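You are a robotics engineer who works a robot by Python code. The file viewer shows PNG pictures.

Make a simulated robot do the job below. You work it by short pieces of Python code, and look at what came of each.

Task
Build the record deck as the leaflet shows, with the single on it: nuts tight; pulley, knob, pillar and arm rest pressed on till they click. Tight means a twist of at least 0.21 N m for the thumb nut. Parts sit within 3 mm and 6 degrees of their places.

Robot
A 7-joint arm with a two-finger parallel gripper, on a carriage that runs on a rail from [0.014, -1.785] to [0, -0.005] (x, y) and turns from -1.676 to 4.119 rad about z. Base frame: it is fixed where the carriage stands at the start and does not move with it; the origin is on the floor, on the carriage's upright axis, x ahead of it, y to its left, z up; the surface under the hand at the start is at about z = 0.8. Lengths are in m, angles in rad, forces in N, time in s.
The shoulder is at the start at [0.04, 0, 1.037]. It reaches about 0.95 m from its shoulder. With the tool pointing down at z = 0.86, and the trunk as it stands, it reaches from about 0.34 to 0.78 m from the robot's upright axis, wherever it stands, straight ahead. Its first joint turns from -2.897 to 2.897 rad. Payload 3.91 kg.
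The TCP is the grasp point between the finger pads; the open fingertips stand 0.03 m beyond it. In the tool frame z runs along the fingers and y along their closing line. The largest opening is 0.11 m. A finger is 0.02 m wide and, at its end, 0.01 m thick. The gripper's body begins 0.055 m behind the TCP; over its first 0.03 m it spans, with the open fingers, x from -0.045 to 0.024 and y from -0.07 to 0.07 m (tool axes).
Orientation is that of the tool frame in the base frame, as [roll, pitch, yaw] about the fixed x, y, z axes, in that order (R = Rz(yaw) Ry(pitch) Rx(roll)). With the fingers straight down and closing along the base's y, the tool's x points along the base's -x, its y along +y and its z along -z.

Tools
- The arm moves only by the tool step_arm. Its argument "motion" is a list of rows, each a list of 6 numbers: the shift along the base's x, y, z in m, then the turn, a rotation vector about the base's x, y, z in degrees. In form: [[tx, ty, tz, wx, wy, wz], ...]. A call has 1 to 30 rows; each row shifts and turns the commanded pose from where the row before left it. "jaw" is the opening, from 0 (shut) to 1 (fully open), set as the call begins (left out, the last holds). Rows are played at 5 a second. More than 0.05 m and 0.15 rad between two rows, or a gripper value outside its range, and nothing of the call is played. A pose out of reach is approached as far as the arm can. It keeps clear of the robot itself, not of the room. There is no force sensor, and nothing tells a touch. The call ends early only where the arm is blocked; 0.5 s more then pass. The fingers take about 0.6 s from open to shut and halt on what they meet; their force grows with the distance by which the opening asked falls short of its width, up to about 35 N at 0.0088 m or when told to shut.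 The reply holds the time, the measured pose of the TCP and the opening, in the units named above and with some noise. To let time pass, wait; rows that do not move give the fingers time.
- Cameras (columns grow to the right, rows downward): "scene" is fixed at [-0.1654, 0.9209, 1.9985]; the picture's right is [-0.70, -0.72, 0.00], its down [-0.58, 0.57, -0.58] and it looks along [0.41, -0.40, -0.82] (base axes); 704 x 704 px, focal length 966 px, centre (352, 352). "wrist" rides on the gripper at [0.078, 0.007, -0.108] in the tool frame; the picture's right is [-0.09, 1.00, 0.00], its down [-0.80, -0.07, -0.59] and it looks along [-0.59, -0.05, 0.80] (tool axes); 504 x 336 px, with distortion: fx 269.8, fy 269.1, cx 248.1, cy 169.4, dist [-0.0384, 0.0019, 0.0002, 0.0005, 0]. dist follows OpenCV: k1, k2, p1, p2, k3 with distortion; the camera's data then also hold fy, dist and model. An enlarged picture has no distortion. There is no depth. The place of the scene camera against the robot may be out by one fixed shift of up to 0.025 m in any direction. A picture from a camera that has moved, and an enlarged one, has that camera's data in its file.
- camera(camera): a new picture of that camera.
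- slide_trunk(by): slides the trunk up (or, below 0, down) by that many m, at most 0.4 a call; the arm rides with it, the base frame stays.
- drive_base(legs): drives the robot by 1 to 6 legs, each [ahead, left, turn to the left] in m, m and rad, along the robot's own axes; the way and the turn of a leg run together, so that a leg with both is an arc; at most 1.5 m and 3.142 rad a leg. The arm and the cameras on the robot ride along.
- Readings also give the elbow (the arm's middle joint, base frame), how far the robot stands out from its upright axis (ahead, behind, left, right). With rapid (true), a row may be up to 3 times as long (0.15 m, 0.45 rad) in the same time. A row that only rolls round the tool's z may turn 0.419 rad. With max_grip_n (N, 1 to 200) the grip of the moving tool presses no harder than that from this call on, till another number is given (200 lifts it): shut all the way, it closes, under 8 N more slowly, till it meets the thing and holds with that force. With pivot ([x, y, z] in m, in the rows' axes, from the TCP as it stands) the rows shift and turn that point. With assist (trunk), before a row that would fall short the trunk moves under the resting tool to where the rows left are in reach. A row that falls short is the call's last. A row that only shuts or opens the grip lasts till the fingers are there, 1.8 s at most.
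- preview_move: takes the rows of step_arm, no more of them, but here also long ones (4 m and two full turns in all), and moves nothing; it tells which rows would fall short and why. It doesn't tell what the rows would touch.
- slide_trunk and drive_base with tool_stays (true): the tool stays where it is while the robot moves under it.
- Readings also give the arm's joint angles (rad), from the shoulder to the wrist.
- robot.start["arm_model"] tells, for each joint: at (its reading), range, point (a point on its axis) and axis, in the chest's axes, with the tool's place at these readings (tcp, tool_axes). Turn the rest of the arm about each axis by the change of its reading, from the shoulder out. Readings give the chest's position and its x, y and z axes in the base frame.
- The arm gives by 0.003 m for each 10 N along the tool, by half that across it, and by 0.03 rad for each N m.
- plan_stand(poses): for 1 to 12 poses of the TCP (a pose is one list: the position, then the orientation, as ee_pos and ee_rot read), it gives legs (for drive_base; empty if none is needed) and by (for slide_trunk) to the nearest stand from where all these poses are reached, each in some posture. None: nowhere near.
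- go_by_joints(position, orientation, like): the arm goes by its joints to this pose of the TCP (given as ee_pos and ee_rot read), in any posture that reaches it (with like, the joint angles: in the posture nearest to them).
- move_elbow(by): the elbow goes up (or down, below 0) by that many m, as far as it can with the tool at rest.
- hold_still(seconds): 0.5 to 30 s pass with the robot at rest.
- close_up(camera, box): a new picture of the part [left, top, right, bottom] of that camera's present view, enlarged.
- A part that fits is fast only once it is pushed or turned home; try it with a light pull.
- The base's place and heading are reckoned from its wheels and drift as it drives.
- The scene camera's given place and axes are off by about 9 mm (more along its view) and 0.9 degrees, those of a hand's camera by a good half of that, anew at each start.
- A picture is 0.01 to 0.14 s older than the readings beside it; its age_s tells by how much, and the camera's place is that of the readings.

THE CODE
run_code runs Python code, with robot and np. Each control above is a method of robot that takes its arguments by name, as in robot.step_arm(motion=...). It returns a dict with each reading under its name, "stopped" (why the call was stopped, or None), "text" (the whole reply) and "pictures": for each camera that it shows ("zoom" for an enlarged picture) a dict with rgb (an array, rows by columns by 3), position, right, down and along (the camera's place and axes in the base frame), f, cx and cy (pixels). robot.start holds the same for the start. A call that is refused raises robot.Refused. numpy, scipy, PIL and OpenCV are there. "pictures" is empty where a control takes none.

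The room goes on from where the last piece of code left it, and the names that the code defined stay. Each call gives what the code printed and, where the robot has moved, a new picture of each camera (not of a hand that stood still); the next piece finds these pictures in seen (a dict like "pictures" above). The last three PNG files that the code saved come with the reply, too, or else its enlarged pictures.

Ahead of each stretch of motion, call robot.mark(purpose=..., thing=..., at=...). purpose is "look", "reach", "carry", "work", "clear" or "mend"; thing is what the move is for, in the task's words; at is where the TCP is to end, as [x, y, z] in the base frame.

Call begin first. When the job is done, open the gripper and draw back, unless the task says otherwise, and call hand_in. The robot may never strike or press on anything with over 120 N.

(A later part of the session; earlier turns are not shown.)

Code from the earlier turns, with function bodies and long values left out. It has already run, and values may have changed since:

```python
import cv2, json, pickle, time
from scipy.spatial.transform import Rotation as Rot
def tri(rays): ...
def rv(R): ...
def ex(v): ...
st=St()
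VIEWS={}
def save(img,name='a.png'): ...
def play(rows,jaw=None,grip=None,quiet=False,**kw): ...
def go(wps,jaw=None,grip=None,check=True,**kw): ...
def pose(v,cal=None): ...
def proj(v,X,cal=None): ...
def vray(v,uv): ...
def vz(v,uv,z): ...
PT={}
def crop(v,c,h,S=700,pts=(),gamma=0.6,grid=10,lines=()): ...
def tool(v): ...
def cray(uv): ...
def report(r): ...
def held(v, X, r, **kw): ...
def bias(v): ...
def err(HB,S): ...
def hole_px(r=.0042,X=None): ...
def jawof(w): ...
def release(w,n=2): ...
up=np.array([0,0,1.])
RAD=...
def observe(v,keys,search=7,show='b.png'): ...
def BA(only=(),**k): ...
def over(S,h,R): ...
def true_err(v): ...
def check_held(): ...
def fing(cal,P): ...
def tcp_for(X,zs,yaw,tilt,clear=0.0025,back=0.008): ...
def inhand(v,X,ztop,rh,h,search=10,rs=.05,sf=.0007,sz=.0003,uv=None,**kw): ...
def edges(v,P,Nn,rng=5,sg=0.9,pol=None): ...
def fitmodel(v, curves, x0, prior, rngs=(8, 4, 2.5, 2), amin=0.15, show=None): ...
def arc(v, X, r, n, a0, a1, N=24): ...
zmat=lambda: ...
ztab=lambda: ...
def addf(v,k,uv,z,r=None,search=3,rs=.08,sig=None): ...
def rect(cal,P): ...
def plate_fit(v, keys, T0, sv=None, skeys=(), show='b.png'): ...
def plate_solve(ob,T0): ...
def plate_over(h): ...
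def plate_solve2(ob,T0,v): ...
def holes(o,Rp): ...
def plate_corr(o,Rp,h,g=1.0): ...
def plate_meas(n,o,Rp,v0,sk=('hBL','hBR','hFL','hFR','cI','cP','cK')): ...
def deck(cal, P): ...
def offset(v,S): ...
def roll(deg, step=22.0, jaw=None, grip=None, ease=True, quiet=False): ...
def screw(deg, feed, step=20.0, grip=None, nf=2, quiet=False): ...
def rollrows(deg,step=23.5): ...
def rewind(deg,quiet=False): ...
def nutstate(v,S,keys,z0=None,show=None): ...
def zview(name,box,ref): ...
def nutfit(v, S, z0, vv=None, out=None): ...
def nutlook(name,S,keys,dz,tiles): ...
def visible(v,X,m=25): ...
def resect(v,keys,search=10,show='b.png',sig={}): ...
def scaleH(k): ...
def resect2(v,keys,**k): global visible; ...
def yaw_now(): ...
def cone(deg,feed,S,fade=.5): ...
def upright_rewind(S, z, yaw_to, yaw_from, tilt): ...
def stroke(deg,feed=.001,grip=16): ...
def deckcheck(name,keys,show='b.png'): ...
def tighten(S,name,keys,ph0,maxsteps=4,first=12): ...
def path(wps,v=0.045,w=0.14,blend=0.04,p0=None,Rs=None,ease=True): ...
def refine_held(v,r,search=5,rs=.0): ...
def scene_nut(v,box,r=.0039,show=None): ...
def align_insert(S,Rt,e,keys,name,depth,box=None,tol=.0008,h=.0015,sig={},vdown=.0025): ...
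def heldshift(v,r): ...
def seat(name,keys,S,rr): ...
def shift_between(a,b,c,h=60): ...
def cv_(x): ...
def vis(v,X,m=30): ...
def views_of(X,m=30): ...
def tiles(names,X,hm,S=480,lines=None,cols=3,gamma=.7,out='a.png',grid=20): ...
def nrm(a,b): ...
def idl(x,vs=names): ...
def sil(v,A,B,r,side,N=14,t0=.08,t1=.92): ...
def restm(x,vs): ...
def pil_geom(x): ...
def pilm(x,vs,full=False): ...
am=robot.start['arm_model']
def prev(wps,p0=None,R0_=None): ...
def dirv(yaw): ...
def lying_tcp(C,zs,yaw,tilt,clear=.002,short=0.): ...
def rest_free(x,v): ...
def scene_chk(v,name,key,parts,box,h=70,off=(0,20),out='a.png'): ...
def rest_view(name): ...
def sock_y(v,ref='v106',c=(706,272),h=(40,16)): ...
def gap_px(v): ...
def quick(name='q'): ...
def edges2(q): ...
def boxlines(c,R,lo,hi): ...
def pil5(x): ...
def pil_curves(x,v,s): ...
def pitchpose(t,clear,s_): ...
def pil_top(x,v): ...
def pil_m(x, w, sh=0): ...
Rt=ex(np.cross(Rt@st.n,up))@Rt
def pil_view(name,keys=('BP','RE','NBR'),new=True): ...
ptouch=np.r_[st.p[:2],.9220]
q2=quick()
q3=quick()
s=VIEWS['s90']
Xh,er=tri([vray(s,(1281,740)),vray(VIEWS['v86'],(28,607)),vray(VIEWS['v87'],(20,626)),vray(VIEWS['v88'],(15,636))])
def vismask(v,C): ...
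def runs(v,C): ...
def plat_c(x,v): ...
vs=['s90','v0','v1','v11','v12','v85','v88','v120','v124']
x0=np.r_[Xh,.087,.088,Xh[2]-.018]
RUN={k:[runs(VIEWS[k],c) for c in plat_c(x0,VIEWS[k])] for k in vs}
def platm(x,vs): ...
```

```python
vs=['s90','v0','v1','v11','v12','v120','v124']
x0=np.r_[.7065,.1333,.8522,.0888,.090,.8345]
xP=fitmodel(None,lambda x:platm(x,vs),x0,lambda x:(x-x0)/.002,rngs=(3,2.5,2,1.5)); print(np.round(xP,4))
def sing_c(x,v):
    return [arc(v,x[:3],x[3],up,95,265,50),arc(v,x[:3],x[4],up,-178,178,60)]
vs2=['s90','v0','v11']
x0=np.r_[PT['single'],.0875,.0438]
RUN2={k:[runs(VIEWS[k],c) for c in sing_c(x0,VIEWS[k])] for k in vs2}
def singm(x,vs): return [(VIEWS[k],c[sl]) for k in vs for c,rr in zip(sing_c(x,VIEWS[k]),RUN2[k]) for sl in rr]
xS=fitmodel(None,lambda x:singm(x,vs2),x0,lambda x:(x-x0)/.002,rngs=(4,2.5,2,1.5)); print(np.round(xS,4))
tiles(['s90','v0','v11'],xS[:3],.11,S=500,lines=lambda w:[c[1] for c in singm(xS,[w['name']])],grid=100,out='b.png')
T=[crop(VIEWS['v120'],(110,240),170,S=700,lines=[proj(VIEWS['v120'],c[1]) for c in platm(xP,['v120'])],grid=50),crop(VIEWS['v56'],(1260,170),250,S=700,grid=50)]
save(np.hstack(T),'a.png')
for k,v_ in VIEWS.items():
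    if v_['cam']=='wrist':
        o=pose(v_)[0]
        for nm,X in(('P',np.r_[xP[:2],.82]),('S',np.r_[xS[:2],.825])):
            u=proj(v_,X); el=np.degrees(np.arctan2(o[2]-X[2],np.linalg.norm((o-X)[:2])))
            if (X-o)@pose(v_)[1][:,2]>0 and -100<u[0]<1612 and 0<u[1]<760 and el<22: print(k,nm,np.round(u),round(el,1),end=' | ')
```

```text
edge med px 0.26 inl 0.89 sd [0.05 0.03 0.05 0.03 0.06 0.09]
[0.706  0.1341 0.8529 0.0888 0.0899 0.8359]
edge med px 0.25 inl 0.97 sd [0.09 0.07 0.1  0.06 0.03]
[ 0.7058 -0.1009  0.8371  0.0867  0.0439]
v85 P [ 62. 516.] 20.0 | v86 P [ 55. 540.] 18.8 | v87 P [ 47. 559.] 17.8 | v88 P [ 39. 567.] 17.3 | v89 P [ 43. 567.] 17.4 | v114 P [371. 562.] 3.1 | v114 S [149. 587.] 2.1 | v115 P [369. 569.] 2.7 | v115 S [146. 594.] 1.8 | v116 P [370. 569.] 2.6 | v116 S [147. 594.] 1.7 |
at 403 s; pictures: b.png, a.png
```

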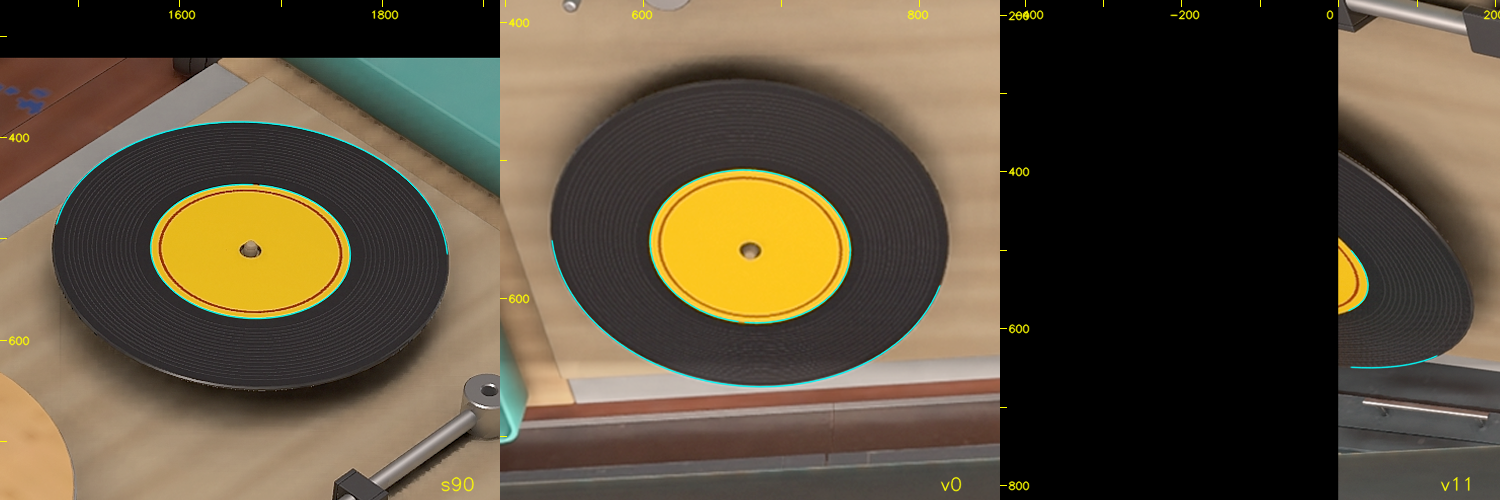

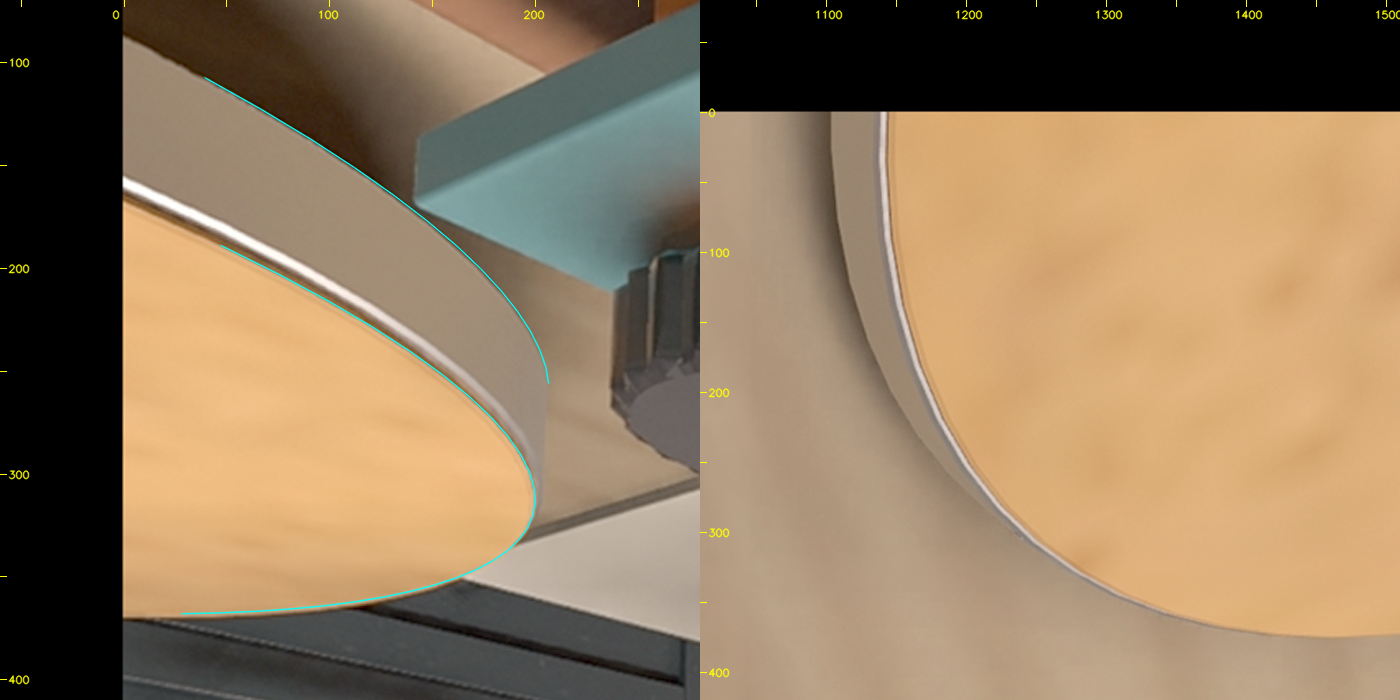

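```python
def onx(uv,x):
    o,d=cray(uv); return o+d*(x-o[0])/d[0]
def onz(uv,z):
    o,d=cray(uv); return o+d*(z-o[2])/d[2]
v=VIEWS['v117']; g=v['gap']; print(g)
for nm,uv in dict(pad_tip=(833,367),tip_out=(880,365),tip_out2=(898,378),step_in=(912,449),step_out=(946,452),mid=(968,540),base=(1026,685),car_out=(1048,695),car_in=(918,697),pad_base=(883,712)).items():
    P=onx(uv,.0095); print(nm,'from tip %.1f'%((st.ztip-P[2])*1e3),'out of pad %.1f'%((P[1]-g/2+.0004)*1e3))
for nm,uv in dict(tip_out=(535,388),tip_out2=(520,402),step_in=(493,473),step_out=(449,487),mid=(415,570),base=(330,707),car_out=(278,742)).items():
    P=onx(uv,.0095); print('L',nm,'from tip %.1f'%((st.ztip-P[2])*1e3),'out of pad %.1f'%((-P[1]-g/2-.0004)*1e3))
print('body corner',onz((1362,693),-.055),onz((700,725),-.055),onx((1362,693),.024))
save(crop(VIEWS['v117'],(930,540),220,S=800,grid=20),'a.png')
s=VIEWS['s117']; p,R=tool(v)
ls=[proj(s,l) for l in boxlines(p,R,(-.024,-.055,-.10),(.024,.055,-.055))]
save(crop(s,proj(s,p-.04*R[:,2]),220,S=900,lines=ls,gamma=.55,grid=50),'b.png')
s=VIEWS['s90']
for nm,uv,z in(('tray a',(423*4,68*4),.826),('tray b',(522*4,131*4),.826),('tray a low',(424*4,77*4),.8015),('tray b low',(520*4,139*4),.8015),('cloth',(535*4,142*4),.805),('cloth2',(655*4,213*4),.805)):
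    print(nm,np.round(vz(s,uv,z),3))
```

```text
0.0422
pad_tip from tip -0.1 out of pad 0.9
tip_out from tip 0.4 out of pad 8.8
tip_out2 from tip 5.6 out of pad 11.2
step_in from tip 27.3 out of pad 10.2
step_out from tip 28.6 out of pad 14.7
mid from tip 48.4 out of pad 13.7
base from tip 71.3 out of pad 14.6
car_out from tip 72.7 out of pad 16.4
car_in from tip 72.1 out of pad 3.9
pad_base from tip 73.7 out of pad 0.3
L tip_out from tip -0.6 out of pad 8.8
L tip_out2 from tip 4.2 out of pad 10.3
L step_in from tip 25.9 out of pad 9.1
L step_out from tip 28.9 out of pad 14.9
L mid from tip 47.4 out of pad 13.4
L base from tip 69.3 out of pad 14.9
L car_out from tip 73.5 out of pad 18.5
body corner [ 0.0199  0.0571 -0.055 ] [ 0.0202  0.0049 -0.055 ] [ 0.024   0.0538 -0.0583]
tray a [ 0.825 -0.241  0.826]
tray b [ 0.58  -0.242  0.826]
tray a low [ 0.825 -0.247  0.802]
tray b low [ 0.584 -0.247  0.802]
cloth [ 0.558 -0.258  0.805]
cloth2 [ 0.302 -0.27   0.805]
at 403 s; pictures: a.png, b.png
```

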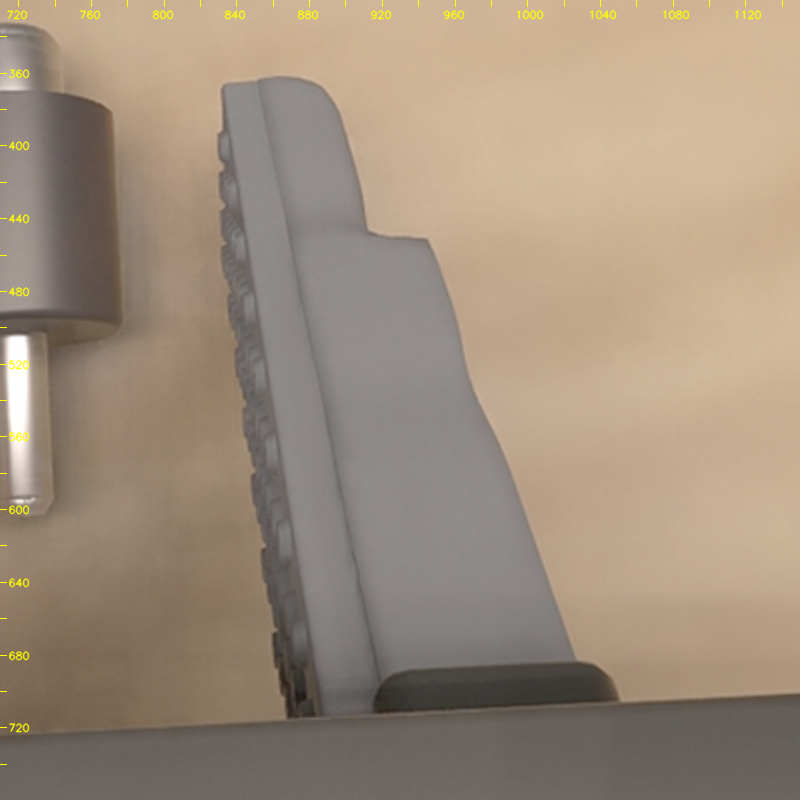

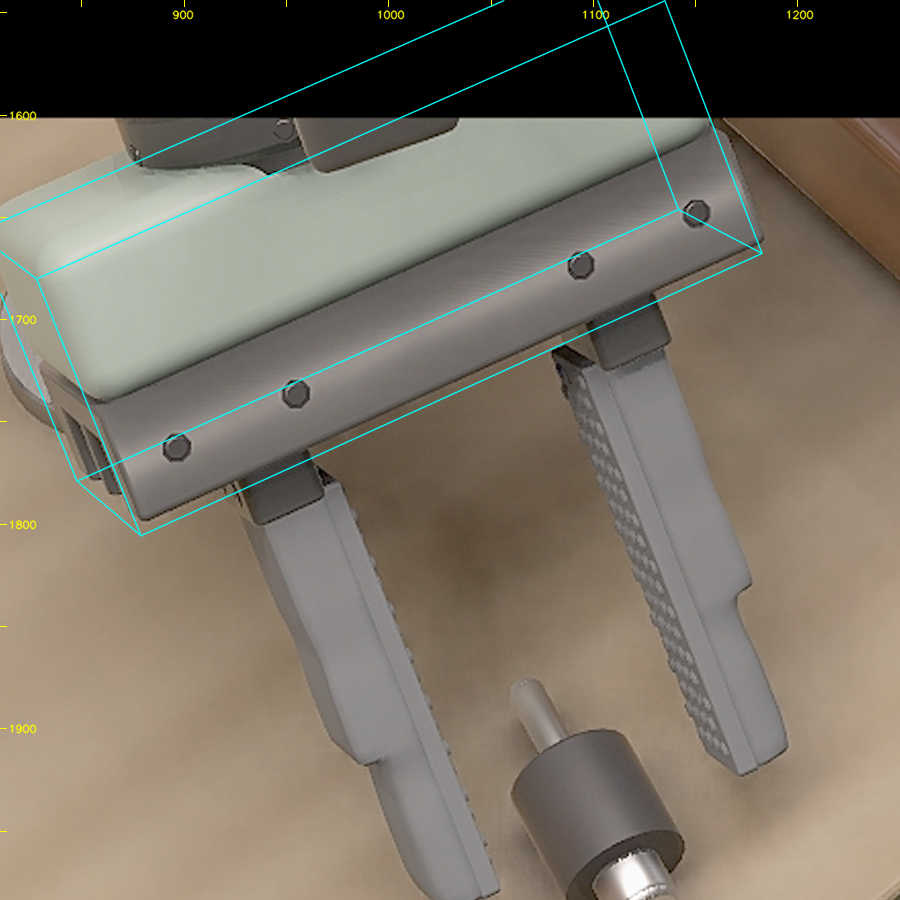

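```python
for nm,X in(('hub',PT['hub']),('saddle',np.array([.579,-.02,.825])),('head',np.array([.579,.025,.825]))):
    print(nm); _=views_of(X,20)
Xa=np.array([.579,-.06,.825])
T=[crop(VIEWS['s90'],proj(VIEWS['s90'],Xa),210,S=750,grid=20,gamma=.7),crop(VIEWS['v0'],proj(VIEWS['v0'],Xa),210,S=750,grid=20,gamma=.7)]
save(np.hstack(T),'a.png')
save(crop(VIEWS['v124'],(130,200),180,S=700,gamma=.4),'b.png')
```

```text
hub
v0 [616. 373.] 0.434 [ 0.391 -0.026  1.212] True
v1 [114. 490.] 0.51 [0.31  0.171 1.157] True
saddle
v0 [799. 356.] 0.431 [ 0.391 -0.026  1.212] True
v6 [182. 690.] 0.411 [0.272 0.14  1.047] True
v11 [ 57. 195.] 0.3 [0.442 0.136 1.041] True
v21 [771. 654.] 0.316 [ 0.349 -0.006  1.042] True
v33 [ 75. 717.] 0.394 [0.271 0.135 1.016] False
v56 [1163.  634.] 0.294 [0.576 0.208 1.011] False
v570 [1256.  574.] 0.285 [0.588 0.197 1.009] False
v571 [1330.  502.] 0.279 [0.593 0.189 1.01 ] False
v114 [ 41. 584.] 0.721 [0.217 0.603 0.856] False
v115 [ 36. 593.] 0.72 [0.218 0.603 0.852] False
v116 [ 38. 593.] 0.72 [0.217 0.602 0.851] False
head
v0 [885. 350.] 0.433 [ 0.391 -0.026  1.212] True
v6 [298. 709.] 0.396 [0.272 0.14  1.047] True
v11 [238. 236.] 0.279 [0.442 0.136 1.041] True
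v12 [114. 373.] 0.234 [0.44  0.135 0.977] True
v54 [1341.   96.] 0.226 [0.602 0.149 1.013] False
v550 [1346.   91.] 0.226 [0.601 0.149 1.013] False
v551 [1336.   91.] 0.226 [0.602 0.149 1.013] False
v552 [1350.   90.] 0.223 [0.602 0.148 1.01 ] False
v56 [1116.  544.] 0.261 [0.576 0.208 1.011] False
v570 [1181.  487.] 0.252 [0.588 0.197 1.009] False
v571 [1233.  420.] 0.247 [0.593 0.189 1.01 ] False
v114 [ 87. 580.] 0.683 [0.217 0.603 0.856] False
v115 [ 83. 589.] 0.682 [0.218 0.603 0.852] False
v116 [ 85. 589.] 0.681 [0.217 0.602 0.851] False
at 403 s; pictures: a.png, b.png
```

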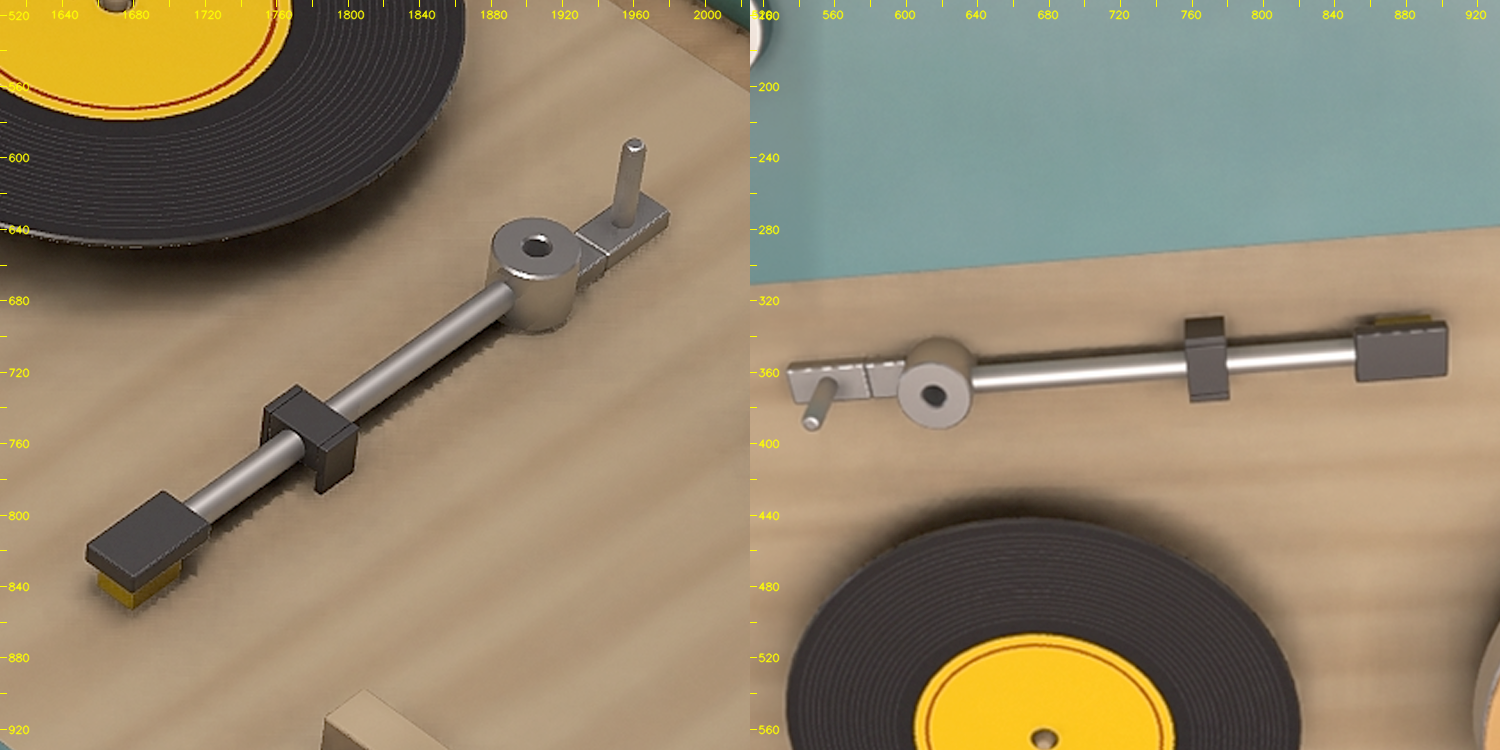

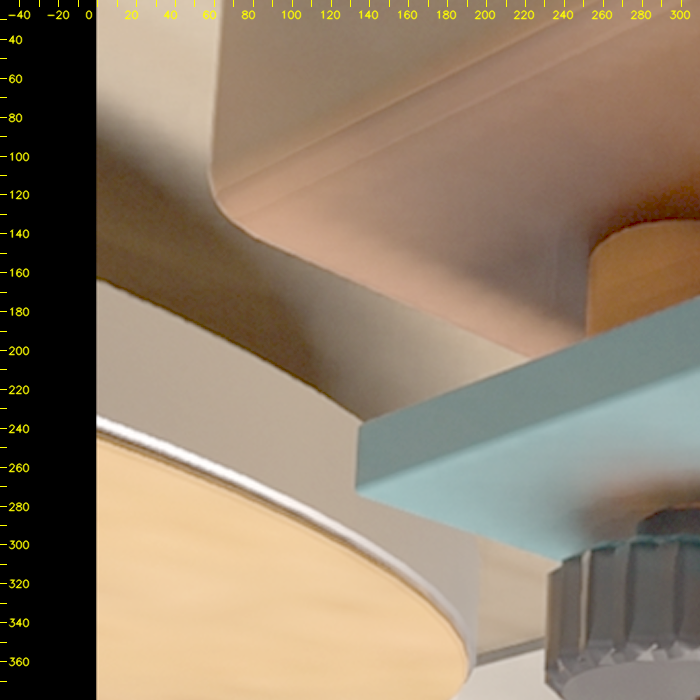

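```python
TA={}
for nm,a_,b_ in [('hub',(1905,649.5),(616,373)),('tailtip',(1960,593),(547.5,388.5)),('tailbase',(1954.5,636),(557,367)),
 ('hA',(1653,816),(903.5,362)),('hB',(1679,834),(903,336)),('hC',(1722,804),(852.5,339)),('hD',(1696,787),(853.5,365)),
 ('sA',(1752,740),(781,374.5)),('sD',(1771,727.5),(760,376)),('sC',(1804,750),(758,342)),('sB',(1785.5,763),(779.5,340.5)),
 ('tD',(1964,619),(535,377.5)),('tC',(1980,629),(534,358))]:
    Y,er=tri([vray(VIEWS['s90'],a_),vray(VIEWS['v0'],b_)]); TA[nm]=Y; print(nm,np.round(Y,4),'h %.1f'%((Y[2]-zmat())*1e3),'miss %.1f'%(er[0]*2e3))
s=VIEWS['s90']
for nm,uv in(('bar1',(448*4,229*4)),('bar1e',(523*4,282*4)),('bar2',(511*4,183*4)),('bar2e',(587*4,231*4))): print(nm,np.round(vz(s,uv,.8305),3))
T=[crop(VIEWS[k],proj(VIEWS[k],X),h,S=500,gamma=.6,grid=50) for k,X,h in(('v11',[.579,.0,.825],170),('v12',[.579,.02,.825],140),('v56',[.579,-.03,.825],190),('v570',[.579,-.04,.825],200),('v571',[.579,-.05,.825],210),('v21',[.579,-.04,.825],220))]
save(np.vstack([np.hstack(T[:3]),np.hstack(T[3:])]),'a.png')
```

```text
hub [ 0.5775 -0.1153  0.8323] h 19.0 miss 0.5
tailtip [ 0.5775 -0.1491  0.844 ] h 30.7 miss 0.3
tailbase [ 0.5771 -0.1493  0.8195] h 6.2 miss 0.5
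hA [0.5855 0.0341 0.8281] h 14.8 miss 0.3
hB [0.571  0.0335 0.8279] h 14.6 miss 0.3
hC [0.5704 0.0078 0.8282] h 14.9 miss 0.4
hD [0.5852 0.0082 0.8277] h 14.4 miss 0.2
sA [ 0.5881 -0.0299  0.8275] h 14.2 miss 0.8
sD [ 0.5875 -0.041   0.828 ] h 14.7 miss 0.4
sC [ 0.5678 -0.0404  0.8291] h 15.8 miss 0.6
sB [ 0.5682 -0.0294  0.8285] h 15.2 miss 0.7
tD [ 0.5838 -0.1637  0.8161] h 2.8 miss 0.8
tC [ 0.571  -0.1598  0.8207] h 7.4 miss 0.6
bar1 [0.505 0.036 0.83 ]
bar1e [0.347 0.033 0.83 ]
bar2 [ 0.504 -0.122  0.83 ]
bar2e [ 0.345 -0.128  0.83 ]
at 403 s; pictures: a.png
```

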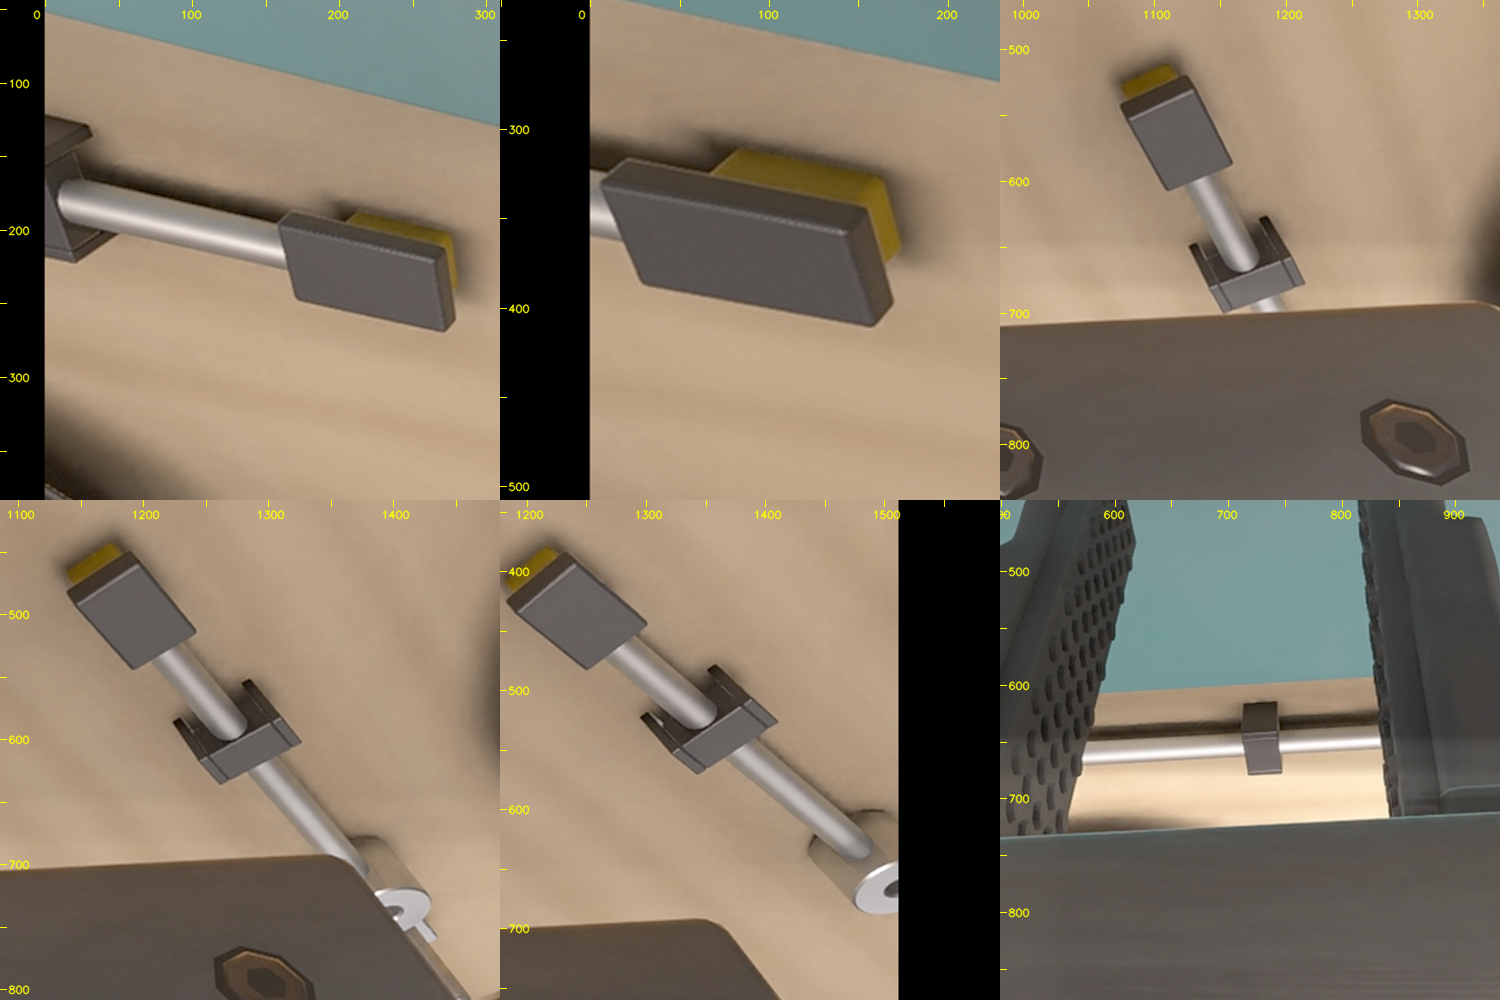

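```python
def RH(psi,beta,side=1):
    p_,b_=np.radians([psi,beta]); z=np.array([np.cos(b_)*np.cos(p_),np.cos(b_)*np.sin(p_),-np.sin(b_)]); x=side*np.array([np.sin(p_),-np.cos(p_),0])
    return np.c_[x,np.cross(z,x),z]
def boxpts(lo,hi,h=.004):
    ax=[np.linspace(a,b,max(2,int(np.ceil(abs(b-a)/h))+1)) for a,b in zip(lo,hi)]; G=np.stack(np.meshgrid(*ax,indexing='ij'),-1)
    m=np.zeros(G.shape[:3],bool); m[[0,-1]]=1; m[:,[0,-1]]=1; m[:,:,[0,-1]]=1; return G[m]
def handpts(g,W=.056):
    P={}
    for nm,sg in(('f+',1),('f-',-1)):
        P[nm]=np.vstack([boxpts((-.01,sg*g/2,0),(.01,sg*(g/2+.0103),st.ztip),.002),boxpts((-.01,sg*g/2,-.055),(.01,sg*(g/2+.0153),0),.002)])
    P['body']=np.vstack([boxpts((-.024,-W,-.10),(.024,W,-.055)),boxpts((-.045,-.02,-.10),(-.02,.02,-.058))])
    Rc=np.array([[-.09,1,0],[-.8,-.07,-.59],[-.59,-.05,.8]]).T
    P['cam']=np.vstack([boxpts((-.014,-.014,-.027),(.014,.014,.002))@Rc.T+[.078,.007,-.108],boxpts((.03,-.002,-.135),(.09,.016,-.11))])
    t=np.linspace(0,2*np.pi,36,endpoint=False)
    P['wrist']=np.vstack([np.c_[r*np.cos(t),r*np.sin(t),np.full(36,z)] for z,r in[(-.105,.043),(-.12,.045),(-.135,.047),(-.16,.05),(-.18,.055),(-.205,.06),(-.23,.055),(-.25,.04),(-.262,.02)]])
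    return P
def sd_box(P,lo,hi):
    q=np.abs(P-(np.array(lo)+hi)/2)-(np.array(hi)-lo)/2; return np.linalg.norm(np.maximum(q,0),axis=1)+np.minimum(q.max(1),0)
def sd_cyl(P,c,r,z0,z1):
    q=np.c_[np.linalg.norm(P[:,:2]-c[:2],axis=1)-r,np.abs(P[:,2]-(z0+z1)/2)-(z1-z0)/2]; return np.linalg.norm(np.maximum(q,0),axis=1)+np.minimum(q.max(1),0)
zb=zmat()
def sd_leaf(P):
    u=np.array([np.sin(np.radians(29)),0,np.cos(np.radians(29))]); n=np.array([-u[2],0,u[0]]); Q=P-[.608,0,zb]
    return sd_box(np.c_[Q@u,P[:,1],Q@n],(0,.272,-.1),(.31,.695,0))
OB={'board':(sd_box,(.303,-.215,.70),(.80,.705,zb)),'table':(sd_box,(.275,-1,.70),(.83,1.5,ztab())),'plinth':(sd_box,(.314,.121,.8),(.559,.448,.8595)),'plate':(sd_box,(.326,.131,.86),(.547,.438,.8814)),
 'bar1':(sd_box,(.345,.018,.8),(.507,.038,.831)),'bar2':(sd_box,(.343,-.142,.8),(.506,-.12,.831)),'tray':(sd_box,(.575,-.6,.8),(.83,-.238,.832)),'cloth':(sd_box,(.29,-.6,.8),(.565,-.25,.815)),
 'arm_tube':(sd_box,(.574,-.163,.8),(.582,.01,zb+.0145)),'arm_head':(sd_box,(.570,.007,.8),(.586,.035,zb+.015)),'arm_sad':(sd_box,(.567,-.041,.8),(.589,-.029,zb+.015)),
 'arm_hub':(sd_cyl,PT['hub'],.011,.8,zb+.019),'arm_tail':(sd_cyl,np.array([.5775,-.149]),.003,.8,zb+.031),
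 'pillar':(sd_cyl,PT['PI'],.014,.88,.9145),'pillarpin':(sd_cyl,PT['PI'],.003,.88,.9325),'rest':(sd_cyl,PT['RE'],.009,.88,.919),'knob':(sd_cyl,PT['KN'],.0125,.88,.904),'pulley':(sd_cyl,PT['PU'],.008,.88,.905),'idler':(sd_cyl,PT['DcI'],.018,.88,.898),'idlerpin':(sd_cyl,PT['DcI'],.003,.88,.904),'spindle':(sd_cyl,PT['DcS'],.004,.88,.921),
 'platter':(sd_cyl,xP[:2],.09,zb+.022,.853),'standP':(sd_cyl,xP[:2],.045,.8,zb+.022),'pegP':(sd_cyl,xP[:2],.004,.8,zb+.03),'single':(sd_cyl,xS[:2],.0875,zb+.022,.8372),'standS':(sd_cyl,xS[:2],.045,.8,zb+.022),'leaflet':(sd_leaf,),'clamp':(sd_cyl,PT['clamp'],.02,.8,.839)}
for k in('NFR','NBR','NFL','NBL'): OB[k]=(sd_cyl,PT[k],.0135,.88,.8966)
def clear(poses,g,skip=(),extra=None,W=.056,top=5):
    H=handpts(g,W) if np.isscalar(g) else None; best={}
    for i,(p,R) in enumerate(poses):
        Hh=dict(H if H else handpts(g[i],W))
        if extra is not None: Hh['part']=extra
        for hn,Q in Hh.items():
            Pw=Q@R.T+p
            for on,o in OB.items():
                if on in skip or (hn,on) in skip: continue
                d=o[0](Pw,*o[1:]).min()
                if d<best.get((hn,on),(9,))[0]: best[(hn,on)]=(d,i)
    return ', '.join(f'{h}/{o} {d*1e3:.1f}'+(f'@{i}' if len(poses)>1 else '') for (h,o),(d,i) in sorted(best.items(),key=lambda a:a[1])[:top])
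def pinch_pose(c,Rd,psi,beta,g,ell,gapc=.002,zbot=None,side=1):
    R=RH(psi,beta,side); corner=np.r_[c[:2],zb+.022 if zbot is None else zbot]-Rd*dirv(psi)
    dn=R[:,1]*side
    return corner+gapc*dn+ell*R[:,2]-g/2*dn-st.ztip*R[:,2],R
for psi in(12,16,20,24,28,32):
    print(psi,clear([pinch_pose(xP,.09,psi,14,.076,.026)],.076,skip=[('f+','platter'),('f+','board')]))
print('single')
for psi,beta in((-15,26),(-22,26),(-70,14),(-75,14),(-80,14),(36,14),(40,14),(44,14),(50,16)):
  for side in(1,-1):
    print(psi,beta,side,clear([pinch_pose(xS,.0875,psi,beta,.066,.02,side=side)],.066,skip=['platter',('f+','single'),('f-','single')],top=4))
```

```text
12 body/plate -10.6, body/plinth -5.2, body/NBR -3.9, wrist/plate 0.0, wrist/plinth 4.6
16 body/plate -3.0, body/plinth 4.0, body/NBR 7.8, wrist/plate 10.0, wrist/plinth 12.6
20 body/plinth 5.8, body/plate 6.5, f+/table 15.5, body/board 16.3, body/NBR 19.2
24 body/plinth 7.3, body/arm_head 12.2, f+/table 15.5, body/board 16.3, body/plate 16.9
28 body/arm_head 4.7, f+/table 15.5, body/plinth 15.9, body/board 16.3, f+/standP 20.3
32 body/arm_head 2.4, f+/arm_head 12.2, body/arm_tube 14.1, f+/table 15.5, body/board 16.3
single
-15 26 1 f+/board 2.2, f+/arm_tube 6.1, body/arm_sad 12.9, f+/table 13.9
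-15 26 -1 f-/board 2.2, f-/arm_tube 6.1, body/arm_sad 12.9, f-/table 13.9
-22 26 1 f+/board 2.2, f+/arm_tube 7.8, f+/arm_sad 8.2, body/arm_sad 12.0
-22 26 -1 f-/board 2.2, f-/arm_tube 7.8, f-/arm_sad 8.2, body/arm_sad 12.0
-70 14 1 f+/board 5.2, wrist/plate 11.5, wrist/NBR 11.5, body/board 12.9
-70 14 -1 f-/board 5.2, wrist/plate 11.5, wrist/NBR 11.5, body/board 12.9
-75 14 1 body/standP 2.6, f+/board 5.2, body/board 12.9, f+/table 17.0
-75 14 -1 body/standP 2.6, f-/board 5.2, body/board 12.9, f-/table 17.0
-80 14 1 body/standP -0.0, f+/board 5.2, body/board 12.9, wrist/standP 16.3
-80 14 -1 body/standP -0.0, f-/board 5.2, body/board 12.9, wrist/standP 16.3
36 14 1 f+/board 5.2, body/tray 10.3, body/arm_tube 11.1, f+/arm_tube 12.8
36 14 -1 f-/board 5.2, body/tray 10.3, body/arm_tube 11.1, f-/arm_tube 12.8
40 14 1 body/tray 1.6, f+/board 5.2, body/board 12.9, f+/table 17.0
40 14 -1 body/tray 1.6, f-/board 5.2, body/board 12.9, f-/table 17.0
44 14 1 body/tray -0.4, f+/board 5.2, body/board 12.9, f+/table 17.0
44 14 -1 body/tray -0.4, f-/board 5.2, body/board 12.9, f-/table 17.0
50 16 1 body/tray -1.4, f+/board 4.7, f+/tray 14.3, body/board 15.3
50 16 -1 body/tray -1.4, f-/board 4.7, f-/tray 14.3, body/board 15.3
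at 403 s; pictures: none, as the robot has not moved
```

```python
AX=np.array(am['axis']); AP=np.array(am['point']); Q0=np.array(am['at']); QR=np.array(am['range']); TR=np.array(am['tool_axes']).T
def fk(q,chest=np.array([0,0,1.037]),pts=False):
    R=np.eye(3); t=np.zeros(3); P=[];A=[]
    for i in range(7):
        P.append(R@AP[i]+t+chest); A.append(R@AX[i])
        Ri=ex(AX[i]/np.linalg.norm(AX[i])*(q[i]-Q0[i])); t=t+R@(AP[i]-Ri@AP[i]); R=R@Ri
    p=R@np.array(am['tcp'])+t+chest
    return (p,R@TR,np.array(P),np.array(A)) if pts else (p,R@TR)
def ikstep(q,p,R,it=12,wq=None):
    for _ in range(it):
        pp,RR,P,A=fk(q,pts=True); J=np.vstack([np.cross(A,pp-P).T,A.T*.2]); er=np.r_[p-pp,.2*rv(R@RR.T)]
        q=np.clip(q+J.T@np.linalg.solve(J@J.T+1e-5*np.eye(6),er),QR[:,0]+.02,QR[:,1]-.02)
    pp,RR=fk(q); return q,np.linalg.norm(np.r_[p-pp,.2*rv(R@RR.T)])
def qnow(): return np.array(st.last['joint_angles'] if 'joint_angles' in st.last else st.last['joint angles'])
print([k for k in st.last if k!='pictures'])
def poses_of(wps,p0=None,Rs=None,**kw):
    p,R=(st.p if p0 is None else p0),(st.R if Rs is None else Rs); out=[]
    for row in path(wps,p0=p,Rs=R,**kw):
        p=p+np.array(row[:3]); R=ex(np.radians(row[3:]))@R; out.append((p,R))
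    return out
def simq(ps,q=None,every=3):
    q=qnow() if q is None else q
    for i,(p,R) in enumerate(ps):
        q1,er=ikstep(q,p,R); dq=np.abs(q1-q).max(); q=q1
        if i%every==0 or i==len(ps)-1 or er>1e-3: print(i,np.round(p,3),np.round(q,2),'dq %.2f'%dq,'err %.1f'%(er*1e3),'elbow',np.round(fk(q,pts=True)[2][3],2))
    return q
print(fk(qnow())[0],st.p)
Pp,Rq=pinch_pose(xP,.09,25.5,14,.076,.026); Ph=Pp-.04*Rq[:,2]
W1=[(st.p+.05*up-.01*dirv(70),st.R,.025),(np.array([.53,.10,1.0]),RH(45,30)),(Ph+.05*up,Rq,.03),(Ph,Rq,.012),(Pp,Rq,.01)]
ps=poses_of(W1); q1=simq(ps)
Rd=RH(15,0); Pd=np.r_[PT['DcS'][:2],.9075]-(.09-.026+st.ztip)*dirv(15)
W2=[(Pp+.06*up,RH(25.5,8)),(np.array([.56,.12,1.0]),RH(24,0)),(Pd+.08*up,Rd),(Pd,Rd)]
ps2=poses_of(W2,p0=Pp,Rs=Rq); q2=simq(ps2,q1)
print(prev([w[:2] for w in W1+W2]))
```

```text
['stopped', 'text', 'time_s', 'ee_pos', 'ee_rot', 'finger_gap', 'joint angles', 'elbow', "joints allow a turn about the tool's z of", 'trunk travel left (down, up)', 'robot x, y, heading', 'stands out', 'chest position', 'chest axes']
[0.4692 0.1706 0.9261] [0.4714 0.1692 0.928 ]
0 [0.47  0.167 0.941] [ 0.48  0.43  0.64  2.26  1.24  0.48 -2.28] dq 0.08 err 0.0 elbow [ 0.22 -0.07  1.37]
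3 [0.482 0.147 0.981] [ 0.56  0.32  0.68  2.27  1.25  0.48 -2.52] dq 0.17 err 0.0 elbow [ 0.18 -0.06  1.39]
6 [0.501 0.128 0.99 ] [ 0.73  0.34  0.84  2.29  1.5   0.39 -2.98] dq 0.10 err 39.9 elbow [ 0.17 -0.08  1.39]
7 [0.508 0.122 0.992] [ 0.63  0.31  0.7   2.3   1.64  0.45 -2.98] dq 0.15 err 92.1 elbow [ 0.17 -0.07  1.39]
8 [0.515 0.115 0.993] [ 0.2   0.27  0.2   2.3   1.78  0.61 -2.98] dq 0.50 err 134.2 elbow [ 0.17 -0.02  1.39]
9 [0.525 0.108 0.992] [-0.44  0.32 -0.53  2.31  1.9   0.84 -2.98] dq 0.73 err 164.1 elbow [0.19 0.05 1.39]
10 [0.537 0.101 0.987] [-1.06  1.52 -1.7   2.31  2.49  1.97 -2.98] dq 1.20 err 49.8 elbow [0.26 0.31 1.06]
11 [0.556 0.093 0.972] [-1.02  1.81 -1.75  2.31  2.84  1.99 -2.98] dq 0.36 err 10.2 elbow [0.26 0.3  0.95]
12 [0.576 0.087 0.951] [-1.07  1.77 -1.61  2.31  2.84  1.8  -2.98] dq 0.18 err 39.5 elbow [0.25 0.31 0.96]
13 [0.591 0.083 0.929] [-1.1   1.76 -1.51  2.3   2.84  1.67 -2.98] dq 0.13 err 68.6 elbow [0.24 0.31 0.96]
14 [0.595 0.082 0.918] [-1.11  1.77 -1.47  2.29  2.84  1.64 -2.98] dq 0.04 err 80.8 elbow [0.24 0.32 0.96]
15 [0.596 0.082 0.906] [-1.11  1.78 -1.44  2.29  2.84  1.62 -2.98] dq 0.03 err 90.3 elbow [0.24 0.32 0.95]
16 [0.597 0.082 0.895] [-1.12  1.79 -1.42  2.28  2.84  1.61 -2.98] dq 0.03 err 98.1 elbow [0.24 0.32 0.95]
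17 [0.601 0.084 0.884] [-1.12  1.8  -1.4   2.27  2.84  1.59 -2.98] dq 0.02 err 104.2 elbow [0.23 0.32 0.94]
18 [0.607 0.087 0.878] [-1.12  1.81 -1.39  2.25  2.84  1.56 -2.98] dq 0.02 err 106.6 elbow [0.23 0.31 0.94]
19 [0.616 0.091 0.875] [-1.12  1.81 -1.39  2.22  2.84  1.54 -2.98] dq 0.03 err 106.3 elbow [0.23 0.31 0.94]
20 [0.625 0.095 0.872] [-1.11  1.82 -1.4   2.19  2.84  1.51 -2.98] dq 0.03 err 105.6 elbow [0.24 0.31 0.94]
21 [0.629 0.098 0.871] [-1.11  1.82 -1.4   2.17  2.84  1.5  -2.98] dq 0.02 err 105.3 elbow [0.24 0.31 0.94]
22 [0.631 0.098 0.871] [-1.11  1.82 -1.4   2.16  2.84  1.5  -2.98] dq 0.01 err 105.1 elbow [0.24 0.31 0.94]
0 [0.631 0.098 0.895] [-1.11  1.79 -1.42  2.18  2.84  1.51 -2.98] dq 0.03 err 106.6 elbow [0.24 0.31 0.95]
1 [0.621 0.101 0.936] [-1.13  1.73 -1.45  2.25  2.84  1.54 -2.98] dq 0.06 err 110.7 elbow [0.23 0.32 0.97]
2 [0.592 0.11  0.968] [-1.2   1.7  -1.47  2.35  2.84  1.56 -2.98] dq 0.11 err 117.2 elbow [0.21 0.34 0.98]
3 [0.559 0.124 0.993] [-1.31  1.69 -1.5   2.46  2.84  1.55 -2.98] dq 0.11 err 122.3 elbow [0.18 0.35 0.99]
4 [0.523 0.149 0.998] [-1.45  1.73 -1.5   2.55  2.84  1.48 -2.98] dq 0.15 err 123.7 elbow [0.12 0.37 0.97]
5 [0.489 0.176 0.996] [-1.63  1.79 -1.5   2.55  2.84  1.37 -2.98] dq 0.17 err 124.6 elbow [0.06 0.37 0.95]
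6 [0.454 0.203 0.994] [-1.84  2.04 -1.56  2.55  2.84  1.17 -2.68] dq 0.31 err 103.7 elbow [-0.01  0.34  0.87]
7 [0.42  0.23  0.992] [-2.05  2.04 -1.56  2.55  2.84  0.97 -2.55] dq 0.21 err 80.2 elbow [-0.08  0.32  0.86]
8 [0.385 0.256 0.99 ] [-2.25  2.04 -1.54  2.55  2.84  0.77 -2.48] dq 0.20 err 70.0 elbow [-0.14  0.29  0.86]
9 [0.352 0.282 0.981] [-2.42  2.03 -1.48  2.55  2.82  0.56 -2.43] dq 0.21 err 51.1 elbow [-0.19  0.25  0.87]
10 [0.343 0.29  0.94 ] [-2.52  2.04 -1.34  2.55  2.84  0.44 -2.35] dq 0.14 err 28.1 elbow [-0.21  0.23  0.86]
11 [0.343 0.29  0.916] [-2.56  2.04 -1.27  2.55  2.84  0.4  -2.29] dq 0.08 err 23.0 elbow [-0.22  0.21  0.86]
12 [0.343 0.29  0.908] [-2.57  2.04 -1.24  2.55  2.84  0.38 -2.26] dq 0.03 err 22.6 elbow [-0.22  0.21  0.85]
would fall short: row 8, 9 (row 8: joint 4 at its end (1 is at the shoulder); short by 0.2 m and 0.105 rad; the last pose is in reach with the trunk moved by -0.25 m; with assist the robot looks for a place from which the rows are in reach)
at 403 s; pictures: scene, wrist
```

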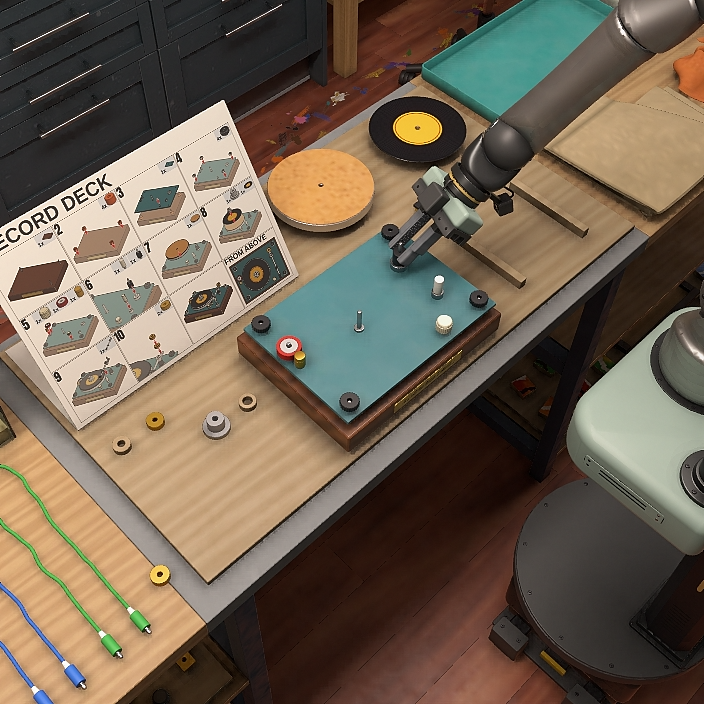

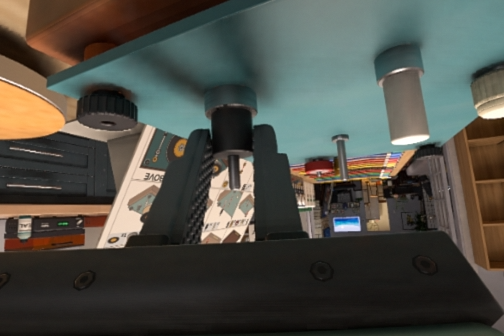

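```python
Phi=Ph+.05*up
qg,er=ikstep(np.array([0,.6,0,2.0,0,-.9,-1.57]),Phi,Rq,it=60); print(np.round(qg,2),er)
q1=simq(poses_of([(Ph,Rq,.012),(Pp,Rq,.01)],p0=Phi,Rs=Rq),qg,every=20)
for hd in(0,-10,-20):
    Rd=RH(hd,0); Pd=np.r_[PT['DcS'][:2],.9075]-(.09-.026+st.ztip)*dirv(hd)
    W2=[(Pp+.06*up,RH(25.5,8)),(np.array([.575,.15,1.0]),RH(20,0)),(Pd+.075*up,Rd),(Pd,Rd)]
    print('heading',hd); ps2=poses_of(W2,p0=Pp,Rs=Rq); q2=simq(ps2,q1,every=3)
    print(robot.plan_stand(poses=[list(np.r_[Pd,Rot.from_matrix(Rd).as_euler('xyz')]),list(np.r_[Pd+.075*up,Rot.from_matrix(Rd).as_euler('xyz')])])['text'])
    print(clear([(Pd-.001*up,Rd)],.0175,skip=[]))
```

```text
[ 0.07  0.63  0.06  2.27 -0.49 -1.1  -1.49] 3.4203140557288144e-16
0 [0.596 0.082 0.924] [ 0.07  0.65  0.06  2.27 -0.49 -1.11 -1.5 ] dq 0.02 err 0.0 elbow [ 0.3  -0.01  1.32]
9 [0.631 0.098 0.871] [ 0.03  0.83  0.07  2.12 -0.45 -1.13 -1.53] dq 0.01 err 0.0 elbow [ 0.35 -0.01  1.27]
heading 0
0 [0.631 0.098 0.895] [ 0.04  0.79  0.08  2.14 -0.45 -1.15 -1.53] dq 0.04 err 0.0 elbow [ 0.34 -0.01  1.28]
3 [0.571 0.151 0.993] [-0.07  0.57  0.18  2.36 -0.12 -1.33 -1.64] dq 0.16 err 0.0 elbow [0.27 0.02 1.34]
6 [0.462 0.228 0.992] [-0.35  0.56  0.39  2.53  0.49 -1.59 -1.79] dq 0.21 err 0.0 elbow [0.25 0.09 1.34]
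9 [0.353 0.304 0.979] [-0.65  0.7   0.62  2.45  1.07 -1.87 -1.83] dq 0.17 err 0.0 elbow [0.24 0.18 1.31]
12 [0.339 0.314 0.908] [-0.75  0.94  0.54  2.36  1.09 -1.99 -1.7 ] dq 0.02 err 0.2 elbow [0.26 0.24 1.24]
legs: []
by: 0.0
f+/plate 1.0, f+/plinth 22.9, body/plinth 29.6, f-/plate 33.8, body/plate 41.6
heading -10
0 [0.631 0.098 0.894] [ 0.04  0.79  0.08  2.14 -0.45 -1.15 -1.53] dq 0.04 err 0.0 elbow [ 0.34 -0.01  1.28]
3 [0.579 0.146 0.989] [-0.06  0.58  0.17  2.34 -0.16 -1.31 -1.63] dq 0.15 err 0.0 elbow [0.28 0.02 1.33]
6 [0.482 0.222 0.993] [-0.33  0.56  0.37  2.49  0.5  -1.56 -1.8 ] dq 0.23 err 0.0 elbow [0.26 0.09 1.34]
9 [0.382 0.298 0.986] [-0.62  0.68  0.59  2.38  1.11 -1.83 -1.87] dq 0.18 err 0.0 elbow [0.24 0.17 1.31]
12 [0.341 0.33  0.916] [-0.79  0.94  0.57  2.22  1.27 -1.99 -1.76] dq 0.06 err 0.1 elbow [0.26 0.24 1.24]
13 [0.341 0.33  0.908] [-0.8   0.96  0.56  2.21  1.27 -1.99 -1.75] dq 0.02 err 0.1 elbow [0.26 0.25 1.23]
legs: []
by: 0.0
f+/plate 1.0, f+/plinth 22.9, body/plinth 23.2, f-/plate 33.8, body/plate 34.9
heading -20
0 [0.631 0.098 0.894] [ 0.04  0.79  0.08  2.14 -0.45 -1.15 -1.53] dq 0.04 err 0.0 elbow [ 0.34 -0.01  1.28]
3 [0.578 0.147 0.99 ] [-0.06  0.58  0.17  2.35 -0.14 -1.32 -1.63] dq 0.16 err 0.0 elbow [0.28 0.02 1.34]
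6 [0.483 0.228 0.993] [-0.37  0.58  0.39  2.45  0.62 -1.57 -1.83] dq 0.26 err 0.0 elbow [0.26 0.1  1.34]
9 [0.386 0.31  0.986] [-0.67  0.72  0.59  2.25  1.25 -1.87 -1.92] dq 0.18 err 0.0 elbow [0.24 0.19 1.3 ]
12 [0.345 0.345 0.916] [-0.84  0.96  0.54  2.06  1.43 -1.99 -1.81] dq 0.06 err 0.1 elbow [0.25 0.26 1.23]
13 [0.345 0.345 0.908] [-0.85  0.98  0.53  2.05  1.43 -1.99 -1.8 ] dq 0.02 err 0.0 elbow [0.25 0.26 1.22]
legs: []
by: 0.0
f+/plate 1.0, body/plinth 12.5, body/plate 20.8, f+/plinth 22.9, body/NFL 26.3
at 403 s; pictures: scene, wrist
```

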